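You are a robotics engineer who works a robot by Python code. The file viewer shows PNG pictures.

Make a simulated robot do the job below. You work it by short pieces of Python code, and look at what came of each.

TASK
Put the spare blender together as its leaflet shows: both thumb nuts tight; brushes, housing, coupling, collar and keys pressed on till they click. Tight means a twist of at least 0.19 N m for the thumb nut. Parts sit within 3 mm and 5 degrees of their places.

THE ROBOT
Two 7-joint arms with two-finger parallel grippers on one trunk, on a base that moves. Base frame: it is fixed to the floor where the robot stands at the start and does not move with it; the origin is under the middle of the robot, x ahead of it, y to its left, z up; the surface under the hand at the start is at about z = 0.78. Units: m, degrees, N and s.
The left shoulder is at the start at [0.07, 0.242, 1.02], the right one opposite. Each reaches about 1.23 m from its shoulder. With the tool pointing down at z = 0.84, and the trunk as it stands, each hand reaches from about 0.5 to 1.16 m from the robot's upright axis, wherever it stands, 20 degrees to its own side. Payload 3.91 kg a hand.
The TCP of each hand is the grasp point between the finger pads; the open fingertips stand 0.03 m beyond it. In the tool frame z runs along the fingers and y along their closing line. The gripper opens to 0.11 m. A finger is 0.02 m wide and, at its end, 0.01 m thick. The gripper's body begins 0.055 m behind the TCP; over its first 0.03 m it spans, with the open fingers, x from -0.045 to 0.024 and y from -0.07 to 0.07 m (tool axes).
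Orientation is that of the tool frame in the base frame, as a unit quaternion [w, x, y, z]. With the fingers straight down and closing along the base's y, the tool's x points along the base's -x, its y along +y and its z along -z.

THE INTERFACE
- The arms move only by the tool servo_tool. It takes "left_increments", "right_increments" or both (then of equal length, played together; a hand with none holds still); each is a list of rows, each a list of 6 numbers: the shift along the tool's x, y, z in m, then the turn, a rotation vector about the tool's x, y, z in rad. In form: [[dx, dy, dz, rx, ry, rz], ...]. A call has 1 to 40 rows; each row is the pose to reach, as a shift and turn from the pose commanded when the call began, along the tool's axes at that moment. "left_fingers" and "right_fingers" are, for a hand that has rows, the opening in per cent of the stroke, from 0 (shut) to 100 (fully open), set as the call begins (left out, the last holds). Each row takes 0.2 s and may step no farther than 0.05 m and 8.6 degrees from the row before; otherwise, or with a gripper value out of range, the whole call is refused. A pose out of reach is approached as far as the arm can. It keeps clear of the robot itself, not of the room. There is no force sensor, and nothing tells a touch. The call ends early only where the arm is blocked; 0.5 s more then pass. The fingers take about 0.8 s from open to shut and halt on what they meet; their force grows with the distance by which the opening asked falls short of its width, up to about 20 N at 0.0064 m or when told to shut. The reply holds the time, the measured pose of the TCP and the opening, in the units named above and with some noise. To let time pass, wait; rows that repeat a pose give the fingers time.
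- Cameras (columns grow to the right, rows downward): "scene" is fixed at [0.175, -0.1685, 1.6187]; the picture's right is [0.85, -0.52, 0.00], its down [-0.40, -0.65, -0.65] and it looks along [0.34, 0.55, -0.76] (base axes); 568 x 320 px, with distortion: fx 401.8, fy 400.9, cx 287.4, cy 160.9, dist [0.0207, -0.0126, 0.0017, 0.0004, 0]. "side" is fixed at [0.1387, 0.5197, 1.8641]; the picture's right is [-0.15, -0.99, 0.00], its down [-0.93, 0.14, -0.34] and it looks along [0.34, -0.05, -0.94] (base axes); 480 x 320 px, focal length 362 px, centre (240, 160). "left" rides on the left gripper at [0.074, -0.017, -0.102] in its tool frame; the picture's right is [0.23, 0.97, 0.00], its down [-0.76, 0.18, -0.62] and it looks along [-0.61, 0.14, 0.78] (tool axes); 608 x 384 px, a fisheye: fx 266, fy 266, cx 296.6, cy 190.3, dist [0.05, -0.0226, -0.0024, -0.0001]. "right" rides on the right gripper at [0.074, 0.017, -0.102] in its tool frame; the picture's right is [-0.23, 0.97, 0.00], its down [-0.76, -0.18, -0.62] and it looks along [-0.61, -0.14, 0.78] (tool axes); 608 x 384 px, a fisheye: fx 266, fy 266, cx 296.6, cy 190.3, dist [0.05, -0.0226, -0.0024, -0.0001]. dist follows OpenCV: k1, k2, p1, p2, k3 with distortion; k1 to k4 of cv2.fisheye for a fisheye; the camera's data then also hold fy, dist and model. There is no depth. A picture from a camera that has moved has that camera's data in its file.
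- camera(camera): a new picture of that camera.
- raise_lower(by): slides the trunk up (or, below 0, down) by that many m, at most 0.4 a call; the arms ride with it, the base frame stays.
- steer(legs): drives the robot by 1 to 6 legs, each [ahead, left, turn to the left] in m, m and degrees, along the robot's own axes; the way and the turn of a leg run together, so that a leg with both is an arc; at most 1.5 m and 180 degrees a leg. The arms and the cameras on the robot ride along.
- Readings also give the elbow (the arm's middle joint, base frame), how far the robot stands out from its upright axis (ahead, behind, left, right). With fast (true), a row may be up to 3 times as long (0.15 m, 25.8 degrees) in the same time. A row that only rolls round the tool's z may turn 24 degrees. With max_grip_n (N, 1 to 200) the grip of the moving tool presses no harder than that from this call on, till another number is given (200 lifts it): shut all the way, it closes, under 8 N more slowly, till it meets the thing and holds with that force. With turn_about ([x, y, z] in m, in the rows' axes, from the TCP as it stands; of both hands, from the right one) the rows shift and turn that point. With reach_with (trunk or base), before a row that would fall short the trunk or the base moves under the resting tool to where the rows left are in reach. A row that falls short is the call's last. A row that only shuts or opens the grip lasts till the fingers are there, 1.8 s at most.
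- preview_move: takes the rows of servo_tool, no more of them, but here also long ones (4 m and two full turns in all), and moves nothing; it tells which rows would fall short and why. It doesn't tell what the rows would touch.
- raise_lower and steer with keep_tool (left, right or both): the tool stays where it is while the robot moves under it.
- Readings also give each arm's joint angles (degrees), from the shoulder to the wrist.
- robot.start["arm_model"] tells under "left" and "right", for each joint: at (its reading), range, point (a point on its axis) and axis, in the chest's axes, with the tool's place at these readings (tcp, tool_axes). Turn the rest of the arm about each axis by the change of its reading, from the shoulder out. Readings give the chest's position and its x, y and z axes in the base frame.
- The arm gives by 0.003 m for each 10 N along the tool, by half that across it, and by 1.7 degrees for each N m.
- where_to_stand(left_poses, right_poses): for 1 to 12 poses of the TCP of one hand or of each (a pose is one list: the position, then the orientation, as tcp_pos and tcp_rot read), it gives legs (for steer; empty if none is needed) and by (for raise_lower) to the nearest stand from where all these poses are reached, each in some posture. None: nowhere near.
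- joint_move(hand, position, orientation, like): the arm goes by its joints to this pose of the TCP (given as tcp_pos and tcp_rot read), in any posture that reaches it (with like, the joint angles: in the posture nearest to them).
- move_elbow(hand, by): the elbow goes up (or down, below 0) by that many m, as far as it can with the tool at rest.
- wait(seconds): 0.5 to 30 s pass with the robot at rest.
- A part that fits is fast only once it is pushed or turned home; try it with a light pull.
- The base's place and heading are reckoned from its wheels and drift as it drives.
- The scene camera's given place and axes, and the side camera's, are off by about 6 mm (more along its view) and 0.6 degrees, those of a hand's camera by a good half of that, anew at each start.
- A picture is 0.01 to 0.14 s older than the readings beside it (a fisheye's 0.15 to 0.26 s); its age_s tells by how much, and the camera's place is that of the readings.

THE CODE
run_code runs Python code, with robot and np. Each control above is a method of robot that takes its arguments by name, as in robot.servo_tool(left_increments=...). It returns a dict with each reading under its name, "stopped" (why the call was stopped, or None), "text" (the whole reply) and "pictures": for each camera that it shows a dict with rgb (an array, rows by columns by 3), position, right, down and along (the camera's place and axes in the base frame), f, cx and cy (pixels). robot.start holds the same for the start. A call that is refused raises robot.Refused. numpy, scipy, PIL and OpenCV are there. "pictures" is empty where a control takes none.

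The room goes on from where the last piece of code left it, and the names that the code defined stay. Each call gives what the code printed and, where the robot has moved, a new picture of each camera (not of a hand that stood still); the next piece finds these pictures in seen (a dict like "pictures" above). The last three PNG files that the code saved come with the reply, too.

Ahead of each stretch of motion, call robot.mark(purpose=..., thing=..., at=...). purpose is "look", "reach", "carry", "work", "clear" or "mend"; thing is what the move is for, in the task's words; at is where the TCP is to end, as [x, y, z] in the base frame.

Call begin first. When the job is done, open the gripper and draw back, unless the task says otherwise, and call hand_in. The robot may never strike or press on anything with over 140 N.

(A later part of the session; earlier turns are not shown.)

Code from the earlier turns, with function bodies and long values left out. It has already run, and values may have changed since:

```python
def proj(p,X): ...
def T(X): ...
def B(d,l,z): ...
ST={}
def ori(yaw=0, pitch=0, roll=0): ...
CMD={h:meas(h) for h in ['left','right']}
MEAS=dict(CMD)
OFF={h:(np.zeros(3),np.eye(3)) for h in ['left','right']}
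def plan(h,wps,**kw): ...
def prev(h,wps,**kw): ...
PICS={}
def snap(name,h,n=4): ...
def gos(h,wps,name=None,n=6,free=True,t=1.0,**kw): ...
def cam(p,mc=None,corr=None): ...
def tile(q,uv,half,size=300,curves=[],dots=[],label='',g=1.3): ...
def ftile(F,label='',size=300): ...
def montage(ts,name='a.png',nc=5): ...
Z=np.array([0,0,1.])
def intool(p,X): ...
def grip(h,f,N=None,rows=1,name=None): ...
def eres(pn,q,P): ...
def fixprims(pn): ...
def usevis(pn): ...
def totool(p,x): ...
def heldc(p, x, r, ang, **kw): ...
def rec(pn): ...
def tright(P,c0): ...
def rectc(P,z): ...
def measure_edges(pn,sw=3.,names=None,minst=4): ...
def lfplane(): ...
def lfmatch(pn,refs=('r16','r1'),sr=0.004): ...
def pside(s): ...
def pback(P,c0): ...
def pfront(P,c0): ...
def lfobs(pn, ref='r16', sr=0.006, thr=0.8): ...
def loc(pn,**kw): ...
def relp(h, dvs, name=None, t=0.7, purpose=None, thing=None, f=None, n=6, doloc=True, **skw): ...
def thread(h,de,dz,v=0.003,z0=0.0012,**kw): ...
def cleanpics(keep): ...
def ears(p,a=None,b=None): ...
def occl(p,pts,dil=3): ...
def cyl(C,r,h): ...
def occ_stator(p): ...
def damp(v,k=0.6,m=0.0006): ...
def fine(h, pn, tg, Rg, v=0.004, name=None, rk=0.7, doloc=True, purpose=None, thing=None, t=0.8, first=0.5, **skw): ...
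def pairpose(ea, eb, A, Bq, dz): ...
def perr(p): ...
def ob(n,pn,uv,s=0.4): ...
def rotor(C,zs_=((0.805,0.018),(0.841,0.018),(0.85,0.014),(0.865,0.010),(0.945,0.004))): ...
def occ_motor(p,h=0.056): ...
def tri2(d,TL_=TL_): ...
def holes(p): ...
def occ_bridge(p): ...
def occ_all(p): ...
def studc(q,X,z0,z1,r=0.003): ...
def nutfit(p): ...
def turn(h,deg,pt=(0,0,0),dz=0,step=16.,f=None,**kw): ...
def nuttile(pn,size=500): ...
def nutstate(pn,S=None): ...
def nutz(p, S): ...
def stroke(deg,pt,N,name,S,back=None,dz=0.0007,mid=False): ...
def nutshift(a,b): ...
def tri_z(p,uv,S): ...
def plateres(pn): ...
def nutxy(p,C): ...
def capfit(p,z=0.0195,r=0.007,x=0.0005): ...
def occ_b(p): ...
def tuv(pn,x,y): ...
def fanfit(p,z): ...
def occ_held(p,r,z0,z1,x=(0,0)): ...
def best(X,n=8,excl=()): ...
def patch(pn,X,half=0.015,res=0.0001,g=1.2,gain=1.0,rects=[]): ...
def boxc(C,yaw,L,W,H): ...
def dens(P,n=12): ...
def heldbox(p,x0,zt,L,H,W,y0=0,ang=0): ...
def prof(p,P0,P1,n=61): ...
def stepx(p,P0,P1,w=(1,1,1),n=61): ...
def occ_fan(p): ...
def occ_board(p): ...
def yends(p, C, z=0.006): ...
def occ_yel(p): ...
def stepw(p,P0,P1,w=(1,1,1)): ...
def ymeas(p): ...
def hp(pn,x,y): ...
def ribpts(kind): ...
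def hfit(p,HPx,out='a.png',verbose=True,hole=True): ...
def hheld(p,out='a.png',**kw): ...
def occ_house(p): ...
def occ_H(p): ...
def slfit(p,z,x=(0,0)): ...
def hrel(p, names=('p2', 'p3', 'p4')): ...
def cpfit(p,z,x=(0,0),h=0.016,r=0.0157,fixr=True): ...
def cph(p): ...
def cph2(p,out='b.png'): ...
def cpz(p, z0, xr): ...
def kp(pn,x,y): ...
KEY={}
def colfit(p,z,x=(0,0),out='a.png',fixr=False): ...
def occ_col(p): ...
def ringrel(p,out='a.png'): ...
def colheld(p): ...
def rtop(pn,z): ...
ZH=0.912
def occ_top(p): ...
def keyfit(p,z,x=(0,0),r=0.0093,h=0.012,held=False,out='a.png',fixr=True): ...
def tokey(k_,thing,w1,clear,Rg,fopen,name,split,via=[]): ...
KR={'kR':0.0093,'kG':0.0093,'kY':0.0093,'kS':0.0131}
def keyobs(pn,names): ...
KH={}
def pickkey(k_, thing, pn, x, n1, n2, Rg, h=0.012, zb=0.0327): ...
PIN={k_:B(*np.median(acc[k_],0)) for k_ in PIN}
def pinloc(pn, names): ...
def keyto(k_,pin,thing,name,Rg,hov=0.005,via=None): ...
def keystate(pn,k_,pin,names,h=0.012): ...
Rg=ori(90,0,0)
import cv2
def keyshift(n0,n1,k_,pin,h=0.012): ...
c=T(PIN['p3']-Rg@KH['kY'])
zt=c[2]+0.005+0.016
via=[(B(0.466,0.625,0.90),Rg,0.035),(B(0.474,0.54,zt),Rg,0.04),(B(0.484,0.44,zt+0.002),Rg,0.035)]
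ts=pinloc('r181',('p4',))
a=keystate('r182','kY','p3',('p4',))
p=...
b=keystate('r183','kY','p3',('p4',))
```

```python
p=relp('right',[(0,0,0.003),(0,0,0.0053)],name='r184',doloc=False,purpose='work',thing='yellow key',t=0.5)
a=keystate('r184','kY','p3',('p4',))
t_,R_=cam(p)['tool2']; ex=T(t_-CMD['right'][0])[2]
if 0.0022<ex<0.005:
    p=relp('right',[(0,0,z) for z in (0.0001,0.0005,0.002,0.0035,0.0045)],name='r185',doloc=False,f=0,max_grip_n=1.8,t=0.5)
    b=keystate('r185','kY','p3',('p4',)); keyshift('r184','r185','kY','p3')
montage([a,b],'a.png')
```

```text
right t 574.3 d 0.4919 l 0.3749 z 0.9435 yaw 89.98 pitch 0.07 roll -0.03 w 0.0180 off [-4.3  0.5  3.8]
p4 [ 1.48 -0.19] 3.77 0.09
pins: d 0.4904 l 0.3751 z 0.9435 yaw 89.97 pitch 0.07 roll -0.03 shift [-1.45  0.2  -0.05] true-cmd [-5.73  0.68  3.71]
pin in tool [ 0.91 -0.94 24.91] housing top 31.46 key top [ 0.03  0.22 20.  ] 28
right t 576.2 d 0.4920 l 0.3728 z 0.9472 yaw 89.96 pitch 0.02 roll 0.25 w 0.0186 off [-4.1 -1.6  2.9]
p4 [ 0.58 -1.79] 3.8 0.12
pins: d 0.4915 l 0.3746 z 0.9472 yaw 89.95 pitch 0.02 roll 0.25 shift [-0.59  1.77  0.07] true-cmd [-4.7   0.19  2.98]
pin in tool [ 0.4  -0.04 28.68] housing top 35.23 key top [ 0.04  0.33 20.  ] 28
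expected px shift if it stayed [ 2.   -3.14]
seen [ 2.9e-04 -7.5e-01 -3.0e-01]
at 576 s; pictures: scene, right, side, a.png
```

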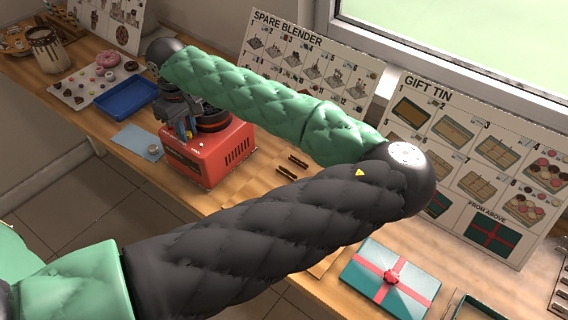

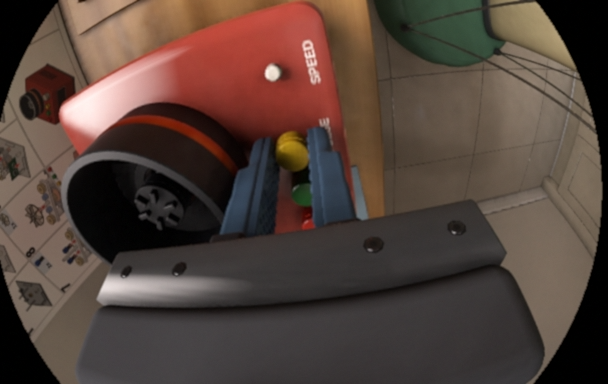

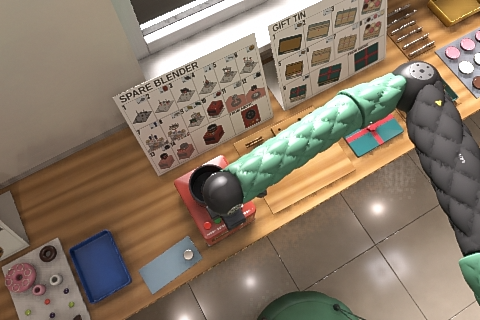

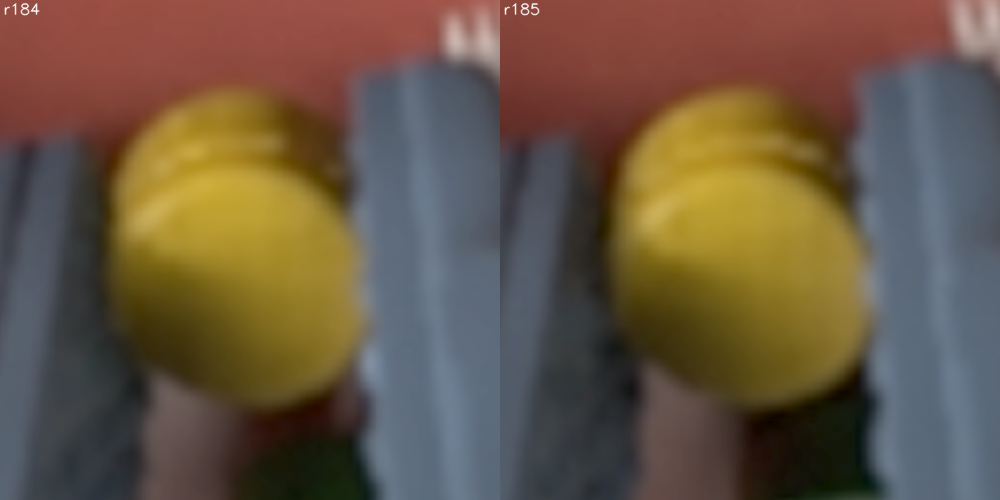

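```python
ts=[]
for pn in ['r175','r176','r182','r183','r184','r185']:
    p=PICS[pn]; q=cam(p); ts.append(tile(q,proj(q,totool(p,[-0.012,0,0.022])),48,480,g=1.7,label=pn))
im=np.vstack([np.hstack([np.asarray(t) for t in ts[:3]]),np.hstack([np.asarray(t) for t in ts[3:]])])
from PIL import Image
Image.fromarray(im.astype(np.uint8)).save('a.png')
```

```text
at 576 s; pictures: a.png
```

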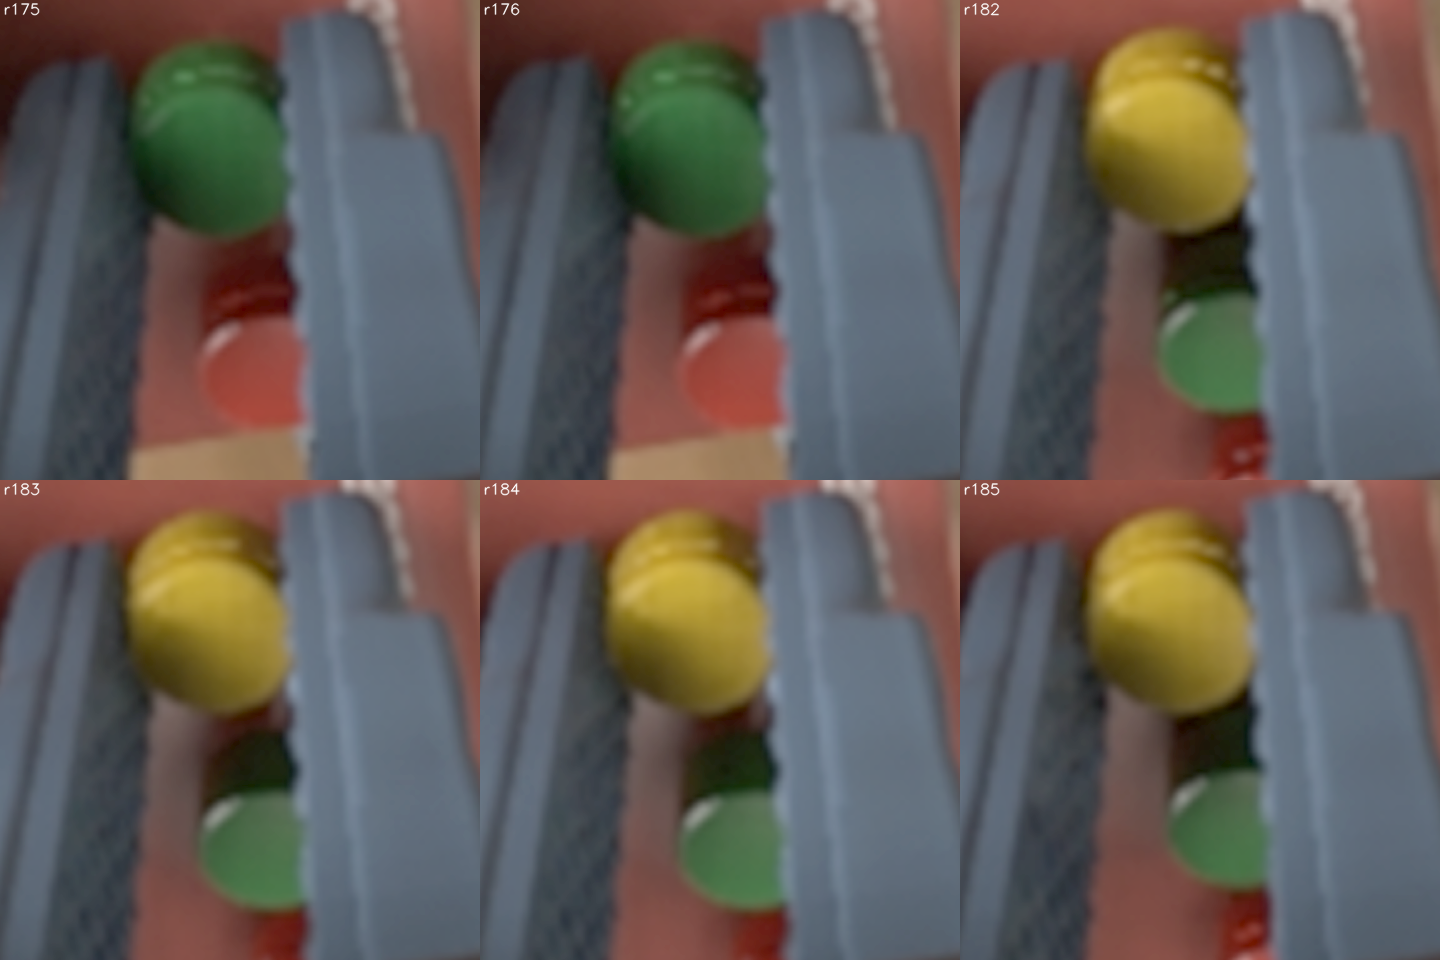

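```python
robot.mark(purpose='mend',thing='yellow key',at=[round(float(x),4) for x in B(0.4908,0.375,0.9535)])
grip('right',0,200)
if not ST['stopped']:
    p=relp('right',[(-0.0002,0,0.002),(-0.0004,0,0.0045),(-0.0004,0,0.0065)],name='r186',doloc=False,t=0.6)
    a=keystate('r186','kY','p3',('p4',))
    q=cam(p); montage([a,tile(q,proj(q,totool(p,[-0.012,0,0.022])),48,500,g=1.7,label='r186')],'a.png')
```

```text
right t 577.3 w 0.0180 d 0.4933 l 0.3747 z 0.9486 yaw 90.07 pitch 0.38 roll -0.10
right t 579.0 d 0.4922 l 0.3735 z 0.9552 yaw 89.92 pitch 0.27 roll -0.04 w 0.0180 off [-3.6 -0.9  4.4]
p4 [ 1.4  -1.17] 3.83 0.08
pins: d 0.4908 l 0.3747 z 0.9552 yaw 89.91 pitch 0.27 roll -0.04 shift [-1.39  1.16  0.01] true-cmd [-4.97  0.29  4.42]
pin in tool [ 0.66 -0.57 36.62] housing top 43.17 key top [ 0.15  0.28 20.  ] 28
at 579 s; pictures: scene, right, side, a.png
```

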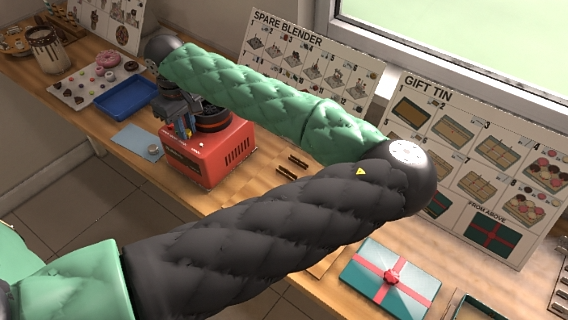

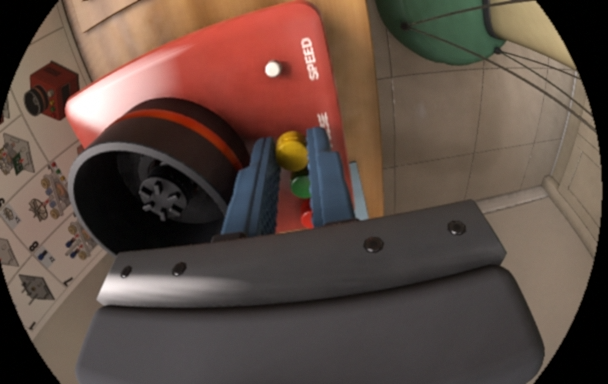

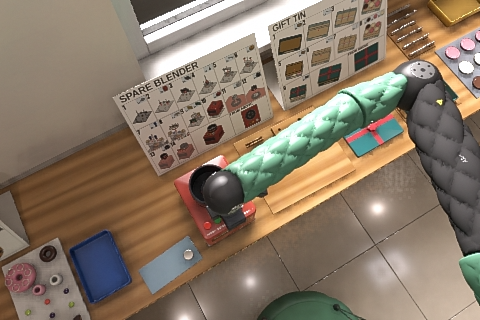

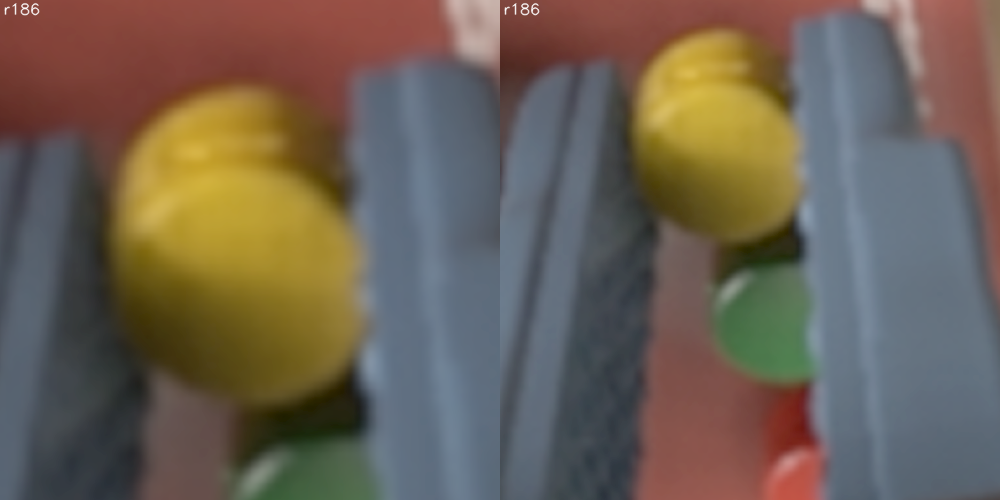

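```python
p=relp('right',[(-0.0002,0.0003,-z) for z in (0.002,0.0045,0.007,0.0095,0.012,0.014,0.0158,0.0171)],name='r187',doloc=False,purpose='work',thing='yellow key',t=0.7)
a=keystate('r187','kY','p3',('p4',))
q=cam(p); montage([a,tile(q,proj(q,totool(p,[-0.012,0,0.022])),48,500,g=1.7,label='r187')],'a.png')
```

```text
right t 581.4 d 0.4910 l 0.3760 z 0.9444 yaw 89.94 pitch 0.24 roll -0.35 w 0.0180 off [-4.5  1.4 10.8]
p4 [0.93 1.5 ] 3.78 0.14
pins: d 0.4901 l 0.3746 z 0.9443 yaw 89.94 pitch 0.24 roll -0.35 shift [-0.9  -1.46 -0.12] true-cmd [-5.44 -0.11 10.65]
pin in tool [ 0.49 -1.11 25.75] housing top 32.30 key top [ 0.05  0.21 20.  ] 28
at 581 s; pictures: scene, right, side, a.png
```

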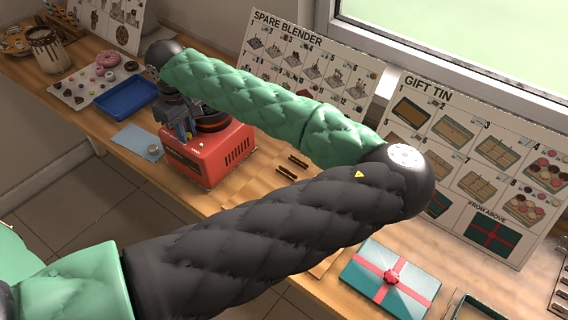

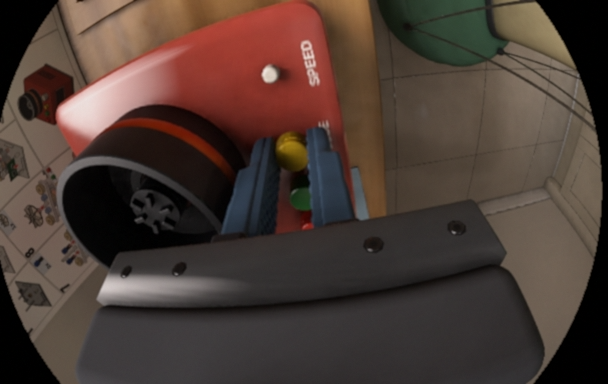

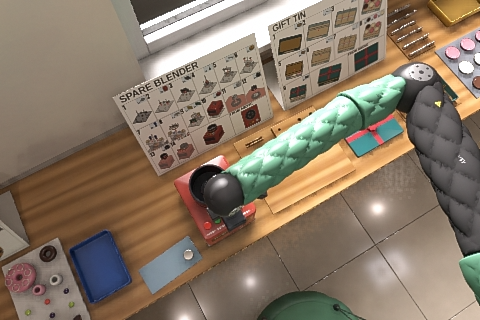

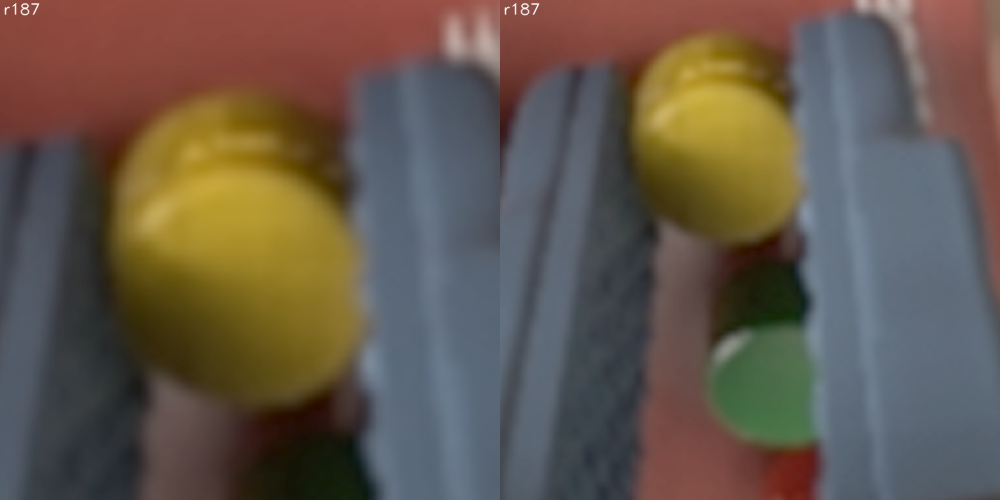

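```python
p=relp('right',[(0,0,0.003),(0,0,0.0058)],name='r188',doloc=False,purpose='work',thing='yellow key',t=0.5)
a=keystate('r188','kY','p3',('p4',)); keyshift('r187','r188','kY','p3')
p=grip('right',0,1.6,name='r189'); b=keystate('r189','kY','p3',('p4',)); keyshift('r188','r189','kY','p3')
ts=[]
for pn in ['r187','r188','r189']:
    p=PICS[pn]; q=cam(p); ts.append(tile(q,proj(q,totool(p,[-0.012,0,0.022])),48,480,g=1.7,label=pn))
montage(ts,'a.png')
```

```text
right t 582.6 d 0.4913 l 0.3759 z 0.9422 yaw 89.90 pitch 0.26 roll -0.22 w 0.0180 off [-4.2  1.2  2.8]
p4 [0.71 0.85] 3.72 0.13
pins: d 0.4906 l 0.3750 z 0.9421 yaw 89.89 pitch 0.26 roll -0.22 shift [-0.69 -0.83 -0.07] true-cmd [-4.94  0.36  2.68]
pin in tool [ 0.97 -0.67 23.58] housing top 30.12 key top [-0.08  0.17 20.  ] 28
expected px shift if it stayed [0.54 1.24]
seen [ 3.e-05  0.e+00 -0.e+00]
right t 583.6 w 0.0185 d 0.4913 l 0.3741 z 0.9432 yaw 89.78 pitch 0.07 roll -0.40
p4 [ 1.2  -0.77] 3.72 0.1
pins: d 0.4902 l 0.3748 z 0.9432 yaw 89.77 pitch 0.07 roll -0.40 shift [-1.18  0.77 -0.01] true-cmd [-5.4   0.17  3.76]
pin in tool [ 0.69 -1.05 24.67] housing top 31.22 key top [-0.03  0.15 20.  ] 28
expected px shift if it stayed [-0.57 -0.54]
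seen [ 5.e-05  0.e+00 -0.e+00]
at 584 s; pictures: scene, side, a.png
```

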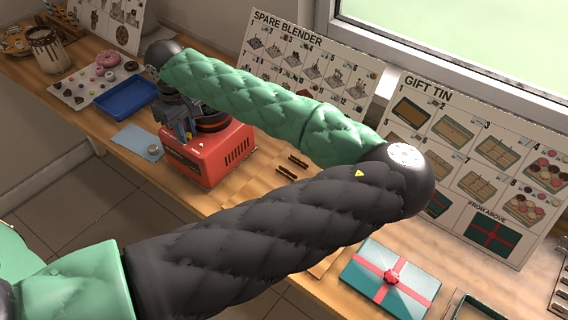

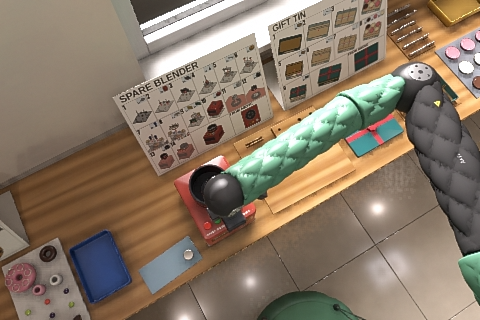

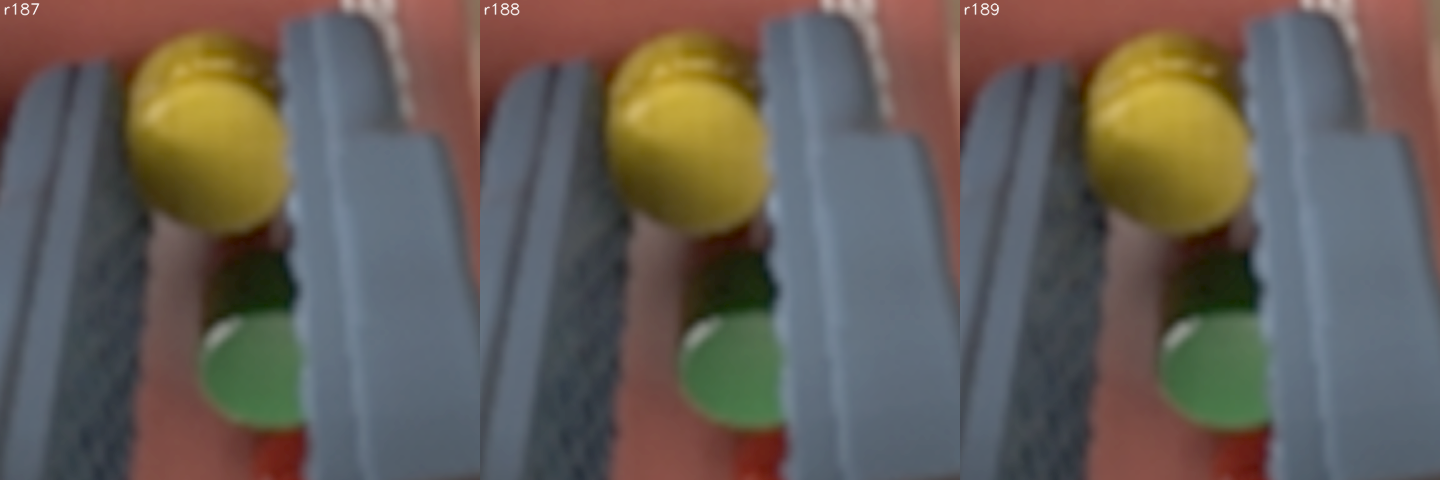

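```python
p=relp('right',[(0,0,z) for z in (0.0008,0.002,0.0032,0.0043)],name='r190',doloc=False,purpose='work',thing='yellow key',t=0.5)
b=keystate('r190','kY','p3',('p4',)); keyshift('r189','r190','kY','p3')
ts=[]
for pn in ['r189','r190']:
    p=PICS[pn]; q=cam(p); ts.append(tile(q,proj(q,totool(p,[-0.012,0,0.022])),48,480,g=1.7,label=pn))
montage(ts,'a.png')
```

```text
right t 585.3 d 0.4915 l 0.3747 z 0.9453 yaw 89.80 pitch 0.16 roll -0.28 w 0.0185 off [-4.1  0.   1.5]
p4 [0.78 0.18] 3.8 0.12
pins: d 0.4907 l 0.3745 z 0.9453 yaw 89.80 pitch 0.16 roll -0.28 shift [-0.77 -0.17 -0.04] true-cmd [-4.84 -0.12  1.5 ]
pin in tool [ 0.45 -0.53 26.7 ] housing top 33.25 key top [ 1.15  0.55 20.  ] 27
expected px shift if it stayed [ 1.13 -1.76]
seen [ 3.7e-04 -2.5e-01 -2.1e+00]
at 585 s; pictures: scene, side, a.png
```

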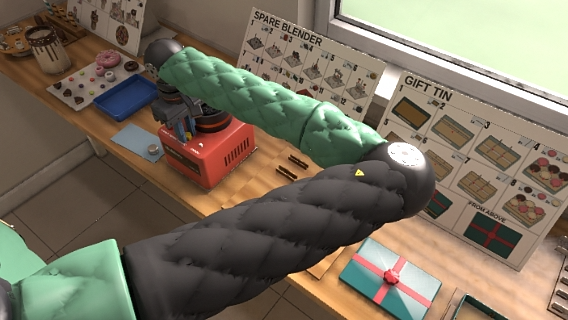

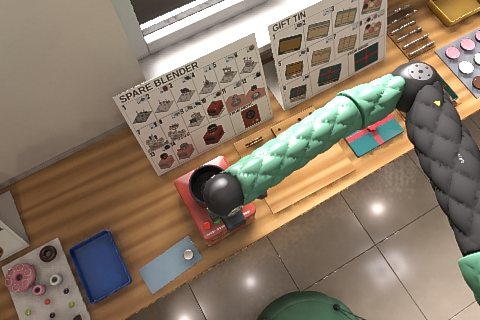

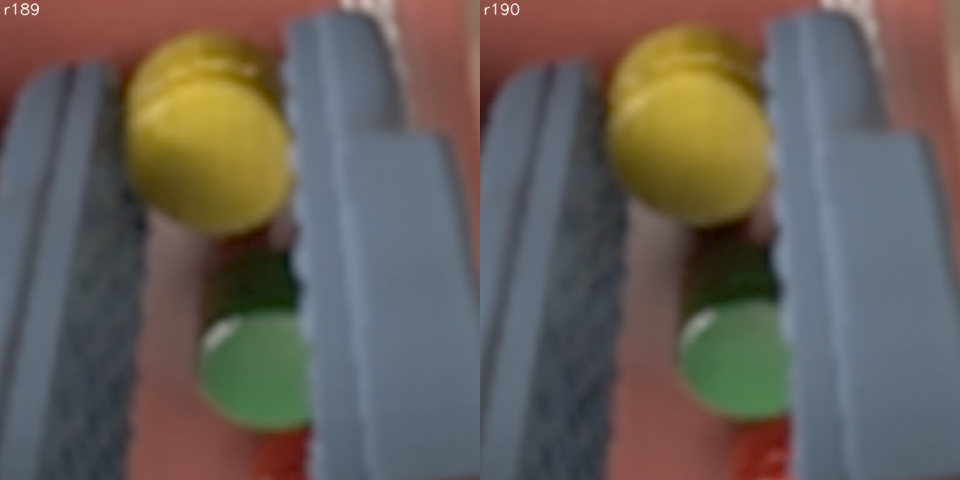

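```python
ps=snap('s191','scene',8); pd=snap('d191','side',8)
t_,R_=cam(PICS['r190'])['tool2']
out=[]
for pp in (ps,pd):
    q=cam(pp); c=proj(q,t_+R_@np.array([0.03,0,-0.07])); hs=45; S=720
    im=np.array(tile(q,c,hs,S,g=1.6)).copy()
    def px(x): return tuple(int(v) for v in ((proj(q,t_+R_@np.array(x))-c)*S/(2*hs)+S/2))
    for z in (-0.055,-0.085):
        P=[px([x,y,z]) for x,y in ((-0.045,-0.07),(0.024,-0.07),(0.024,0.07),(-0.045,0.07))]
        for i in range(4): cv2.line(im,P[i],P[(i+1)%4],(0,255,0),1)
    cv2.circle(im,px([0.074,0.017,-0.102]),4,(255,0,0),-1); cv2.circle(im,px([0,0,0]),4,(255,255,0),-1)
    out.append(im)
Image.fromarray(np.hstack(out).astype(np.uint8)).save('a.png')
for yaw in (90,75,70,65):
    R_=ori(yaw,0,0); t=np.r_[KEY['kS'][:2],0.8187]
    print(yaw,'cam',np.round(T(t+R_@np.array([0.074,0.017,-0.102])),3),'corner',np.round(T(t+R_@np.array([0.024,-0.07,-0.055])),3))
```

```text
90 cam [0.45  0.444 0.921] corner [0.537 0.494 0.874]
75 cam [0.432 0.451 0.921] corner [0.529 0.477 0.874]
70 cam [0.426 0.454 0.921] corner [0.525 0.472 0.874]
65 cam [0.42  0.458 0.921] corner [0.52  0.467 0.874]
at 585 s; pictures: a.png
```

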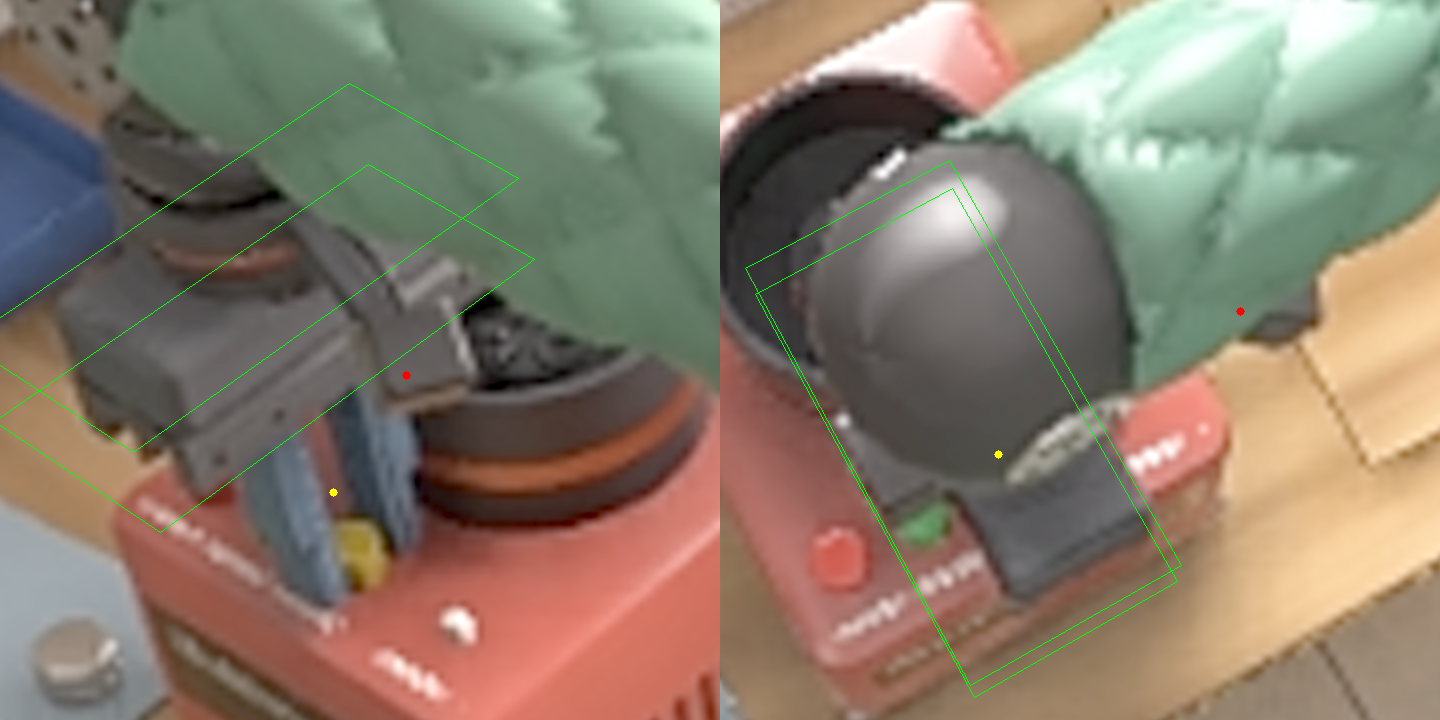

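```python
robot.mark(purpose='clear',thing='yellow key',at=[round(float(x),4) for x in B(0.480,0.44,0.977)])
grip('right',21,200)
OFF['right']=(B(-0.0047,0.0002,0.0036),OFF['right'][1])
R70=ori(70,0,0)
w1=[(B(0.4904,0.3746,0.958),Rg,0.008),(B(0.486,0.383,0.977),Rg,0.02),(B(0.479,0.44,0.978),ori(82,0,0),0.035)]
if not ST['stopped']:
    p=tokey('kS','silver knob',w1,'yellow key',R70,31,'r192',lambda x:x[1]>0.43,via=[(B(0.471,0.505,0.968),ori(72,0,0),0.035)])
    x=intool(p,KEY['kS']); print(np.round(x*1e3,1)); F2,F3=keyfit(p,x[2],x[:2],KR['kS'],h=0.016)
```

```text
right t 586.6 w 0.0225 d 0.4918 l 0.3746 z 0.9471 yaw 89.79 pitch 0.06 roll -0.22
14 5 every row is in reach
r192 vision: d 0.4687 l 0.5176 z 0.8370 yaw 69.98 pitch -0.19 roll 0.03 corr [ 0.07 -0.65 -0.12] [-0.02  0.   -0.01] sd [0.54 0.31 0.59] med 0.18 n 12
   true-cmd [-3.12 -0.39  2.94] [-0.2  -0.03  0.06] [74.2, 7.9, -96.1, 107.3, 72.3, -86.8, 29.5]
[-0.1  1.7 38.3]
top [-1.25 -0.86 38.34] 13.1 0.1 43
foot [ 0.29 -1.   54.34] 13.1 0.11 37
at 591 s; pictures: scene, right, side, a.png
```

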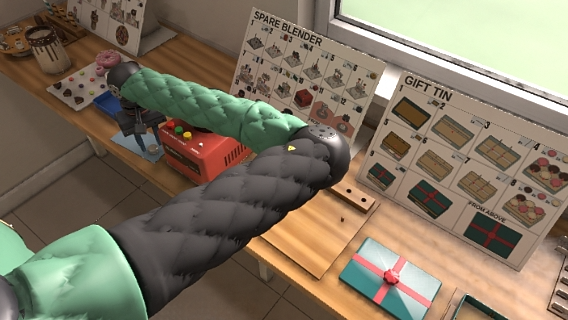

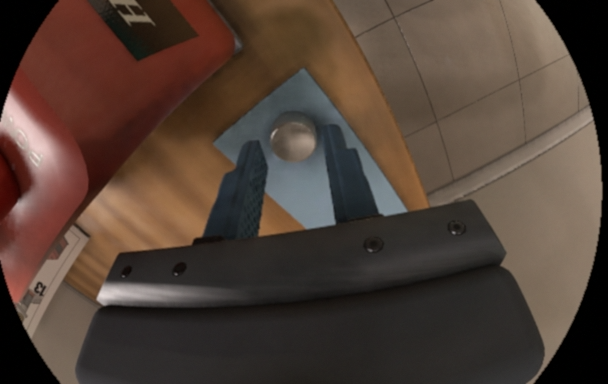

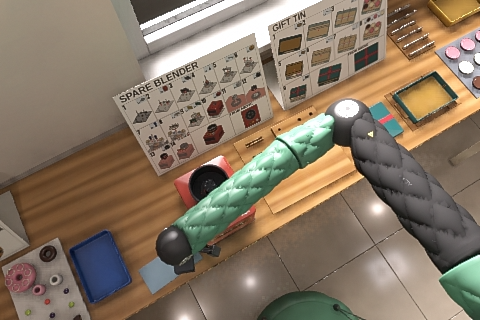

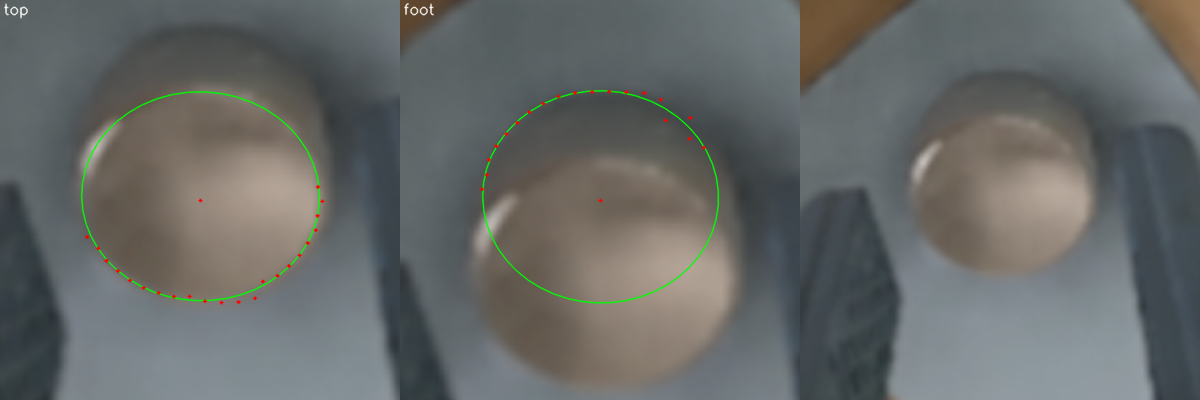

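```python
KR['kS']=0.0138
def pickkey(k_,thing,pn,x,n1,n2,Rg,h=0.012,zb=0.0327):
    t,R=cam(PICS[pn])['tool2']; X=t+R@np.array(x); r=KR[k_]
    p=fine('right',pn,X+Z*(zb-h),Rg,v=0.007,name=n1,purpose='reach',thing=thing,t=0.7)
    if ST['stopped']: return
    occ_top(p); loc(n1); x=intool(p,X); print('model',np.round(x*1e3,1)); F2,F3=keyfit(p,x[2],x[:2],r,h)
    xm=(F2['x']+F3['x'])/2
    if abs(xm[1])>0.002 or abs(xm[0])>0.0025 or not(zb-0.002<x[2]+h<zb+0.002): print('NOT CLOSED'); return
    grip('right',0,12)
    if ST['stopped']: return
    p=relp('right',[(0,0,0.003),(0,0,0.010),(0,0,0.022)],name=n2,doloc=False,purpose='carry',thing=thing,t=0.5,f=0,max_grip_n=200)
    F2,F3=keyfit(p,x[2],(xm[0],0),r,h,held=True,out='b.png'); KH[k_]=np.array([(F2['x'][0]+F3['x'][0])/2,-0.00012,x[2]+h]); print('held',np.round(KH[k_]*1e3,2))
pickkey('kS','silver knob','r192',[-0.0006,-0.0009,0.03834],'r193','r194',R70,h=0.016,zb=0.0358)
```

```text
right t 593.1 w 0.0334
r193 vision: d 0.4680 l 0.5162 z 0.8209 yaw 69.95 pitch 0.21 roll -0.10 corr [ 0.07 -0.71 -0.15] [-0.01 -0.    0.01] sd [0.54 0.31 0.59] med 0.21 n 12
   true-cmd [-4.35 -1.91  5.3 ] [ 0.01 -0.22  0.01] [73.2, 8.0, -97.0, 106.7, 70.7, -85.8, 29.3]
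model [-2.  -1.  22.2]
top [-2.71 -0.8  22.16] 13.8 0.1 43
foot [-1.78 -0.23 38.16] 13.8 0.11 38
NOT CLOSED
at 593 s; pictures: scene, right, side, a.png
```

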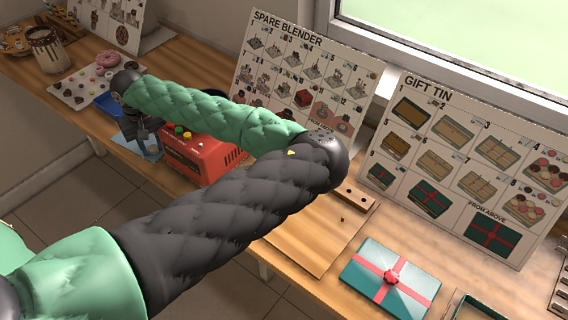

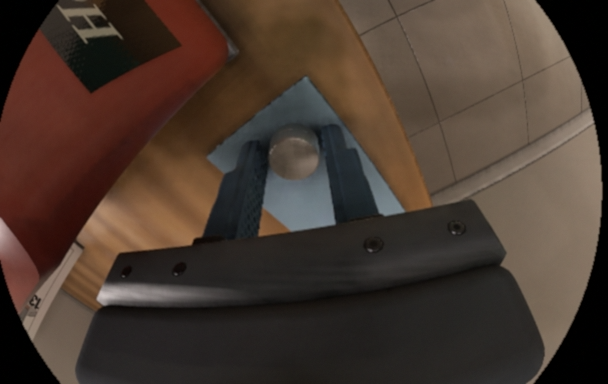

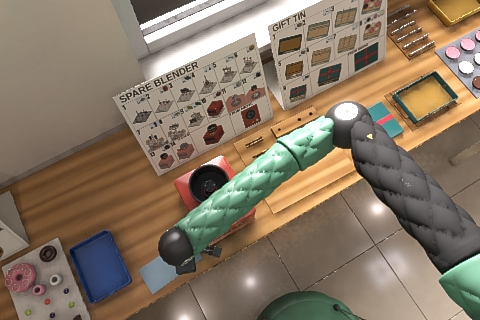

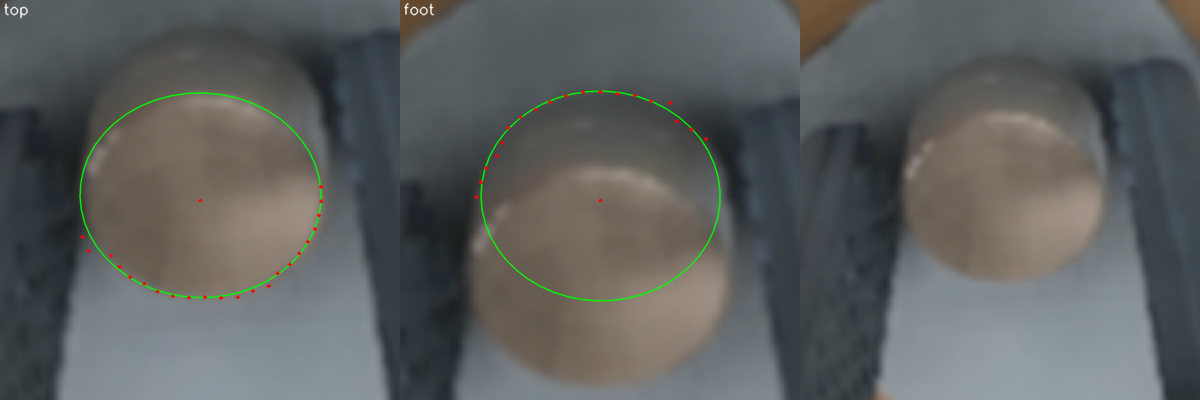

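```python
robot.mark(purpose='reach',thing='silver knob',at=[round(float(x),4) for x in MEAS['right'][0]])
p=grip('right',0,12,name='r193b'); occ_top(p); loc('r193b'); print(np.round(intool(p,KEY['kS'])*1e3,1))
if not ST['stopped']:
    p=relp('right',[(0,0,0.003),(0,0,0.010),(0,0,0.022)],name='r194',doloc=False,purpose='carry',thing='silver knob',t=0.5,f=0,max_grip_n=200)
    occ_top(p); loc('r194')
    for z in (0.018,0.020,0.022): F2,F3=keyfit(p,z,(-0.001-(z-0.02)*0.6,0),KR['kS'],0.016,held=True,out='b.png')
```

```text
right t 594.6 w 0.0270 d 0.4670 l 0.5178 z 0.8205 yaw 69.93 pitch 0.10 roll -0.03
r193b vision: d 0.4672 l 0.5164 z 0.8202 yaw 69.92 pitch 0.08 roll -0.04 corr [ 0.14 -1.4  -0.3 ] [-0.02  0.   -0.01] sd [0.54 0.31 0.59] med 0.27 n 12
   true-cmd [-5.23 -1.71  4.68] [-0.09 -0.12 -0.01] [73.2, 7.9, -97.0, 106.6, 70.9, -85.9, 29.3]
[-1.7  0.7 21.5]
right t 596.2 d 0.4700 l 0.5192 z 0.8420 yaw 69.95 pitch -0.07 roll -0.01 w 0.0267 off [-2.4  1.1  4.5]
r194 vision: d 0.4688 l 0.5191 z 0.8413 yaw 70.00 pitch -0.12 roll 0.02 corr [-1.15 -0.12 -0.7 ] [-0.04  0.05  0.06] sd [0.41 0.56 0.52] med 0.19 n 4
   true-cmd [-3.56  1.02  3.76] [-0.26  0.01  0.07] [74.2, 8.0, -95.6, 107.4, 72.4, -87.2, 29.5]
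top [ 0.    0.45 18.  ] 13.8 0.05 27
foot [-0.06  0.4  34.  ] 13.8 0.09 28
top [-1.46  0.13 20.  ] 13.8 0.05 27
foot [-0.91  0.15 36.  ] 13.8 0.13 28
top [-2.93 -0.16 22.  ] 13.8 0.07 28
foot [-1.78e+00 -2.00e-02  3.80e+01] 13.8 0.14 28
at 596 s; pictures: scene, right, side, b.png
```

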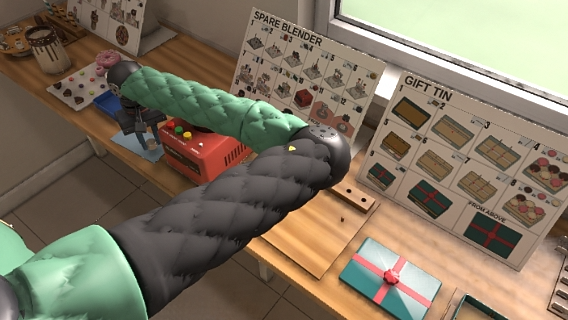

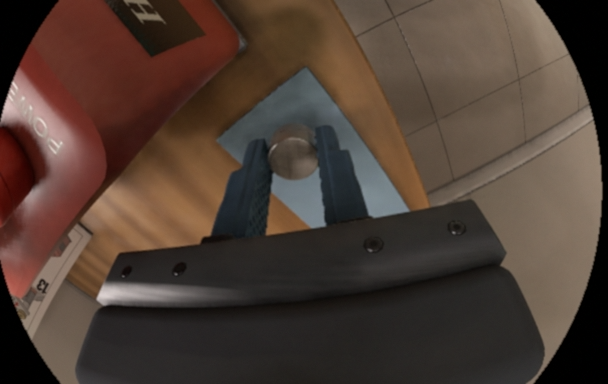

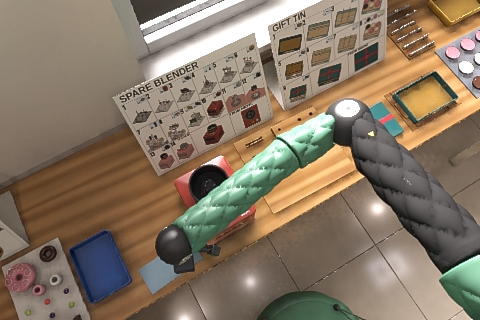

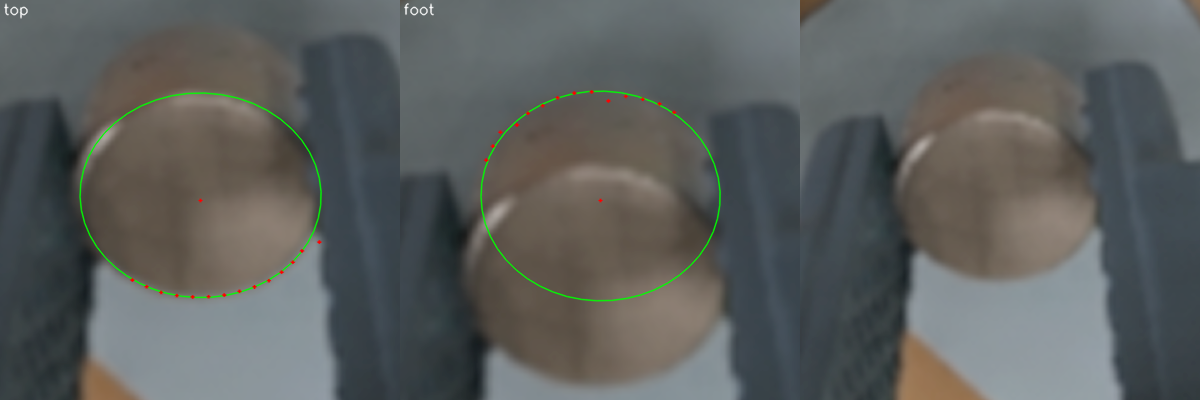

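```python
KR['kS']=0.014; KH['kS']=np.array([-0.0008,-0.00012,0.0355])
OFF['right']=(B(-0.0052,0.0004,0.0036),OFF['right'][1])
c=T(PIN['p4']+B(0.0002,0,0)-Rg@KH['kS']); print(c)
wps=[(B(0.469,0.516,0.93),R70,0.035),(B(0.472,0.48,0.980),ori(76,0,0),0.03),(B(0.477,0.385,0.981),ori(86,0,0),0.03),(B(c[0]-0.002,c[1]+0.003,0.977),Rg,0.02),(B(c[0],c[1],c[2]+0.006),Rg,0.007)]
path=plan('right',wps); print(np.round([T(x+OFF['right'][0]) for x,_ in path],3)); tx=prev('right',wps); print(tx)
```

```text
[0.49164517 0.3293075  0.9539334 ]
[[0.467 0.518 0.853]
 [0.468 0.517 0.882]
 [0.469 0.515 0.915]
 [0.47  0.506 0.944]
 [0.471 0.489 0.967]
 [0.473 0.466 0.979]
 [0.474 0.438 0.98 ]
 [0.476 0.409 0.981]
 [0.478 0.383 0.98 ]
 [0.482 0.363 0.979]
 [0.487 0.345 0.978]
 [0.49  0.333 0.974]
 [0.491 0.331 0.968]
 [0.491 0.33  0.962]
 [0.492 0.329 0.96 ]]
every row is in reach
at 596 s; pictures: scene, side
```

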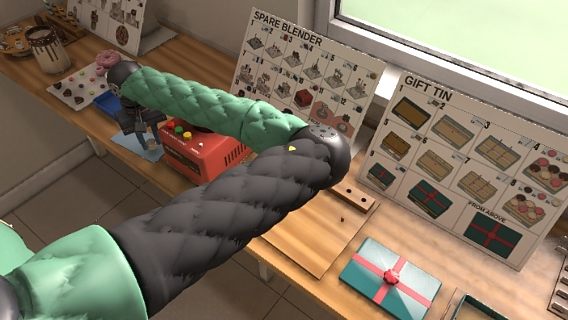

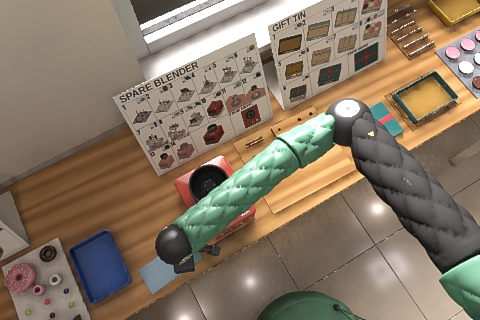

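```python
p=gos('right',wps,'r195',purpose='carry',thing='silver knob',t=0.8); occ_top(p); loc('r195')
print('pin in tool',np.round(intool(p,PIN['p4']+B(0.0002,0,0))*1e3,2),'key',np.round(KH['kS']*1e3,2))
def nb(pn,pin,ang=[(0,360)]):
    p=PICS[pn]; X=np.r_[PIN[pin][:2],ZH+0.012]; x=intool(p,X); F=heldc(p,x,0.0093,ang,sw=0.002,fixr=True); print(pn,pin,'model',np.round(x*1e3,2),'seen',np.round(F['x']*1e3,2),F['n'],round(F['rms'],2)); return F
F=nb('r195','p3',[(-60,200)]); F0=nb('r186','p2',[(-10,200)]); F1=nb('r181','p2',[(-10,200)])
q=cam(p); montage([ftile(F,'y',400),ftile(F0,'g',400),tile(q,proj(q,totool(p,[-0.012,0,0.022])),64,400,g=1.7)],'a.png')
```

```text
right t 600.4 d 0.4926 l 0.3299 z 0.9600 yaw 89.81 pitch -0.05 roll -0.05 w 0.0267 | err mm [1.   0.62 0.12] deg [-0.05 -0.05 -0.19] off [-4.2  1.   3.7] q [ 82  29 -89 123  82 -91   3]
r195 vision: d 0.4921 l 0.3297 z 0.9599 yaw 89.77 pitch -0.06 roll 0.02 corr [-0.56 -0.24 -0.17] [-0.01  0.06 -0.04] sd [0.33 0.4  0.41] med 0.05 n 55
   true-cmd [-4.75  0.78  3.54] [-0.09 -0.11 -0.15] [81.9, 29.0, -89.3, 122.9, 81.9, -91.0, 2.9]
pin in tool [-0.46  0.32 41.44] key [-0.8  -0.12 35.5 ]
r195 p3 model [-44.52   0.88  35.83] seen [-45.51   0.53  35.83] 65 0.17
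r186 p2 model [-29.45  -0.41  31.31] seen [-30.25   0.26  31.31] 47 0.23
r181 p2 model [-28.62  -1.21  31.32] seen [-29.63   0.38  31.32] 46 0.28
at 600 s; pictures: scene, right, side, a.png
```

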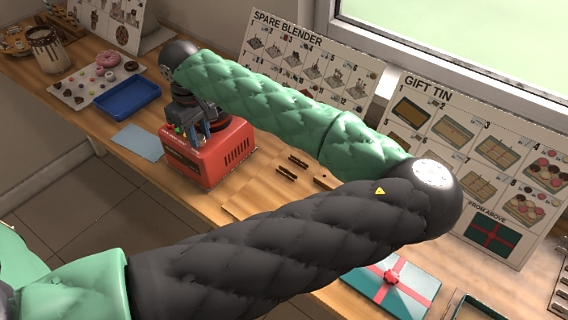

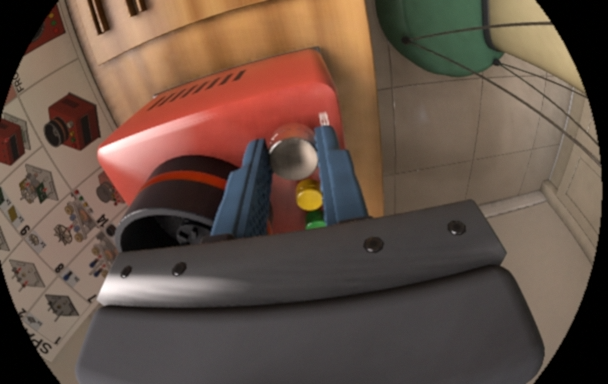

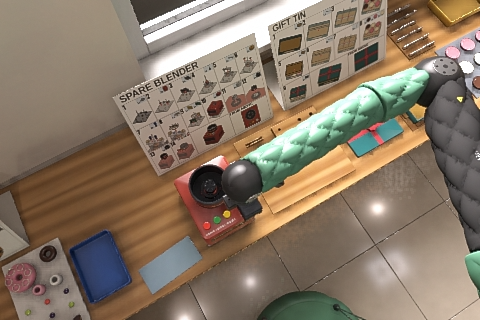

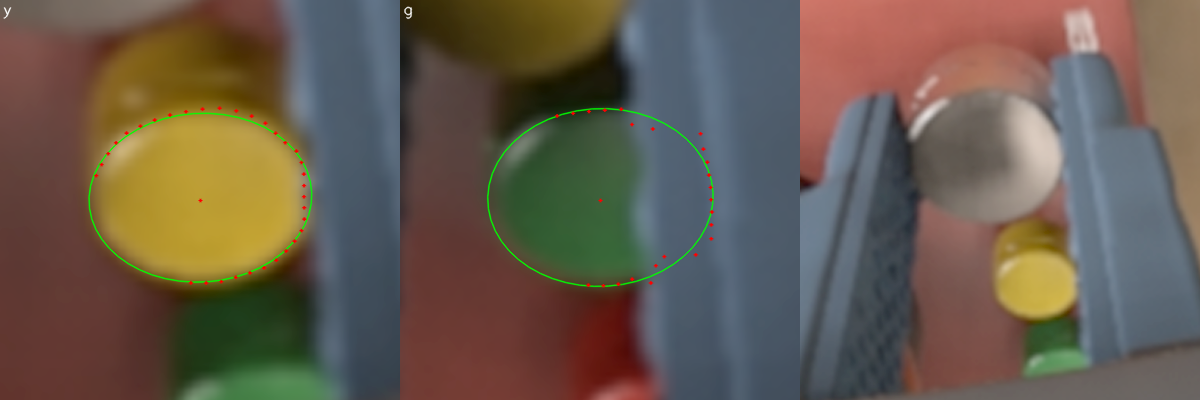

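```python
p=relp('right',[(0,0,-0.002),(0,0,-0.0045),(0,0,-0.007),(0,0,-0.0092)],name='r196',doloc=False,purpose='carry',thing='silver knob',t=0.6)
def knob(pn):
    p=PICS[pn]; occ_top(p); loc(pn)
    print('pin in tool',np.round(intool(p,PIN['p4']+B(0.0002,0,0))*1e3,2),'housing top %.2f'%(intool(p,np.r_[PIN['p4'][:2],ZH])[2]*1e3))
    F2=heldc(p,[KH['kS'][0],0,KH['kS'][2]-0.016],0.014,[(125,235)],sw=0.002,fixr=True); print('knob top',np.round(F2['x']*1e3,2),F2['n']); nb(pn,'p3',[(150,390)])
    q=cam(p); return tile(q,proj(q,totool(p,[-0.012,0,0.022])),64,480,g=1.5,label=pn)
a=knob('r195'); b=knob('r196'); montage([a,b],'a.png')
```

```text
right t 602.1 d 0.4922 l 0.3304 z 0.9516 yaw 89.78 pitch 0.03 roll 0.04 w 0.0267 off [-4.6  1.5  4.5]
r195 vision: d 0.4921 l 0.3297 z 0.9599 yaw 89.77 pitch -0.07 roll 0.02 corr [-0.56 -0.25 -0.17] [-0.02  0.06 -0.04] sd [0.33 0.4  0.41] med 0.04 n 55
   true-cmd [-4.76  0.77 12.75] [-0.1  -0.11 -0.15] [81.3, 29.0, -89.8, 122.8, 81.1, -90.6, 2.8]
pin in tool [-0.48  0.31 41.45] housing top 47.88
knob top [-0.84 -0.52 19.5 ] 28
r195 p3 model [-44.53   0.88  35.83] seen [-45.33   0.89  35.83] 60 0.11
r196 vision: d 0.4920 l 0.3298 z 0.9512 yaw 89.73 pitch -0.05 roll 0.10 corr [-0.27 -0.57 -0.4 ] [-0.07  0.07 -0.05] sd [0.33 0.41 0.41] med 0.04 n 51
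   true-cmd [-4.87  0.9   4.09] [-0.08 -0.02 -0.19] [81.3, 29.0, -89.8, 122.8, 81.1, -90.6, 2.8]
pin in tool [-0.32  0.16 32.79] housing top 39.22
knob top [-0.72 -0.8  19.5 ] 28
r196 p3 model [-44.38   0.77  27.18] seen [-45.37   0.35  27.18] 60 0.15
at 602 s; pictures: scene, right, side, a.png
```

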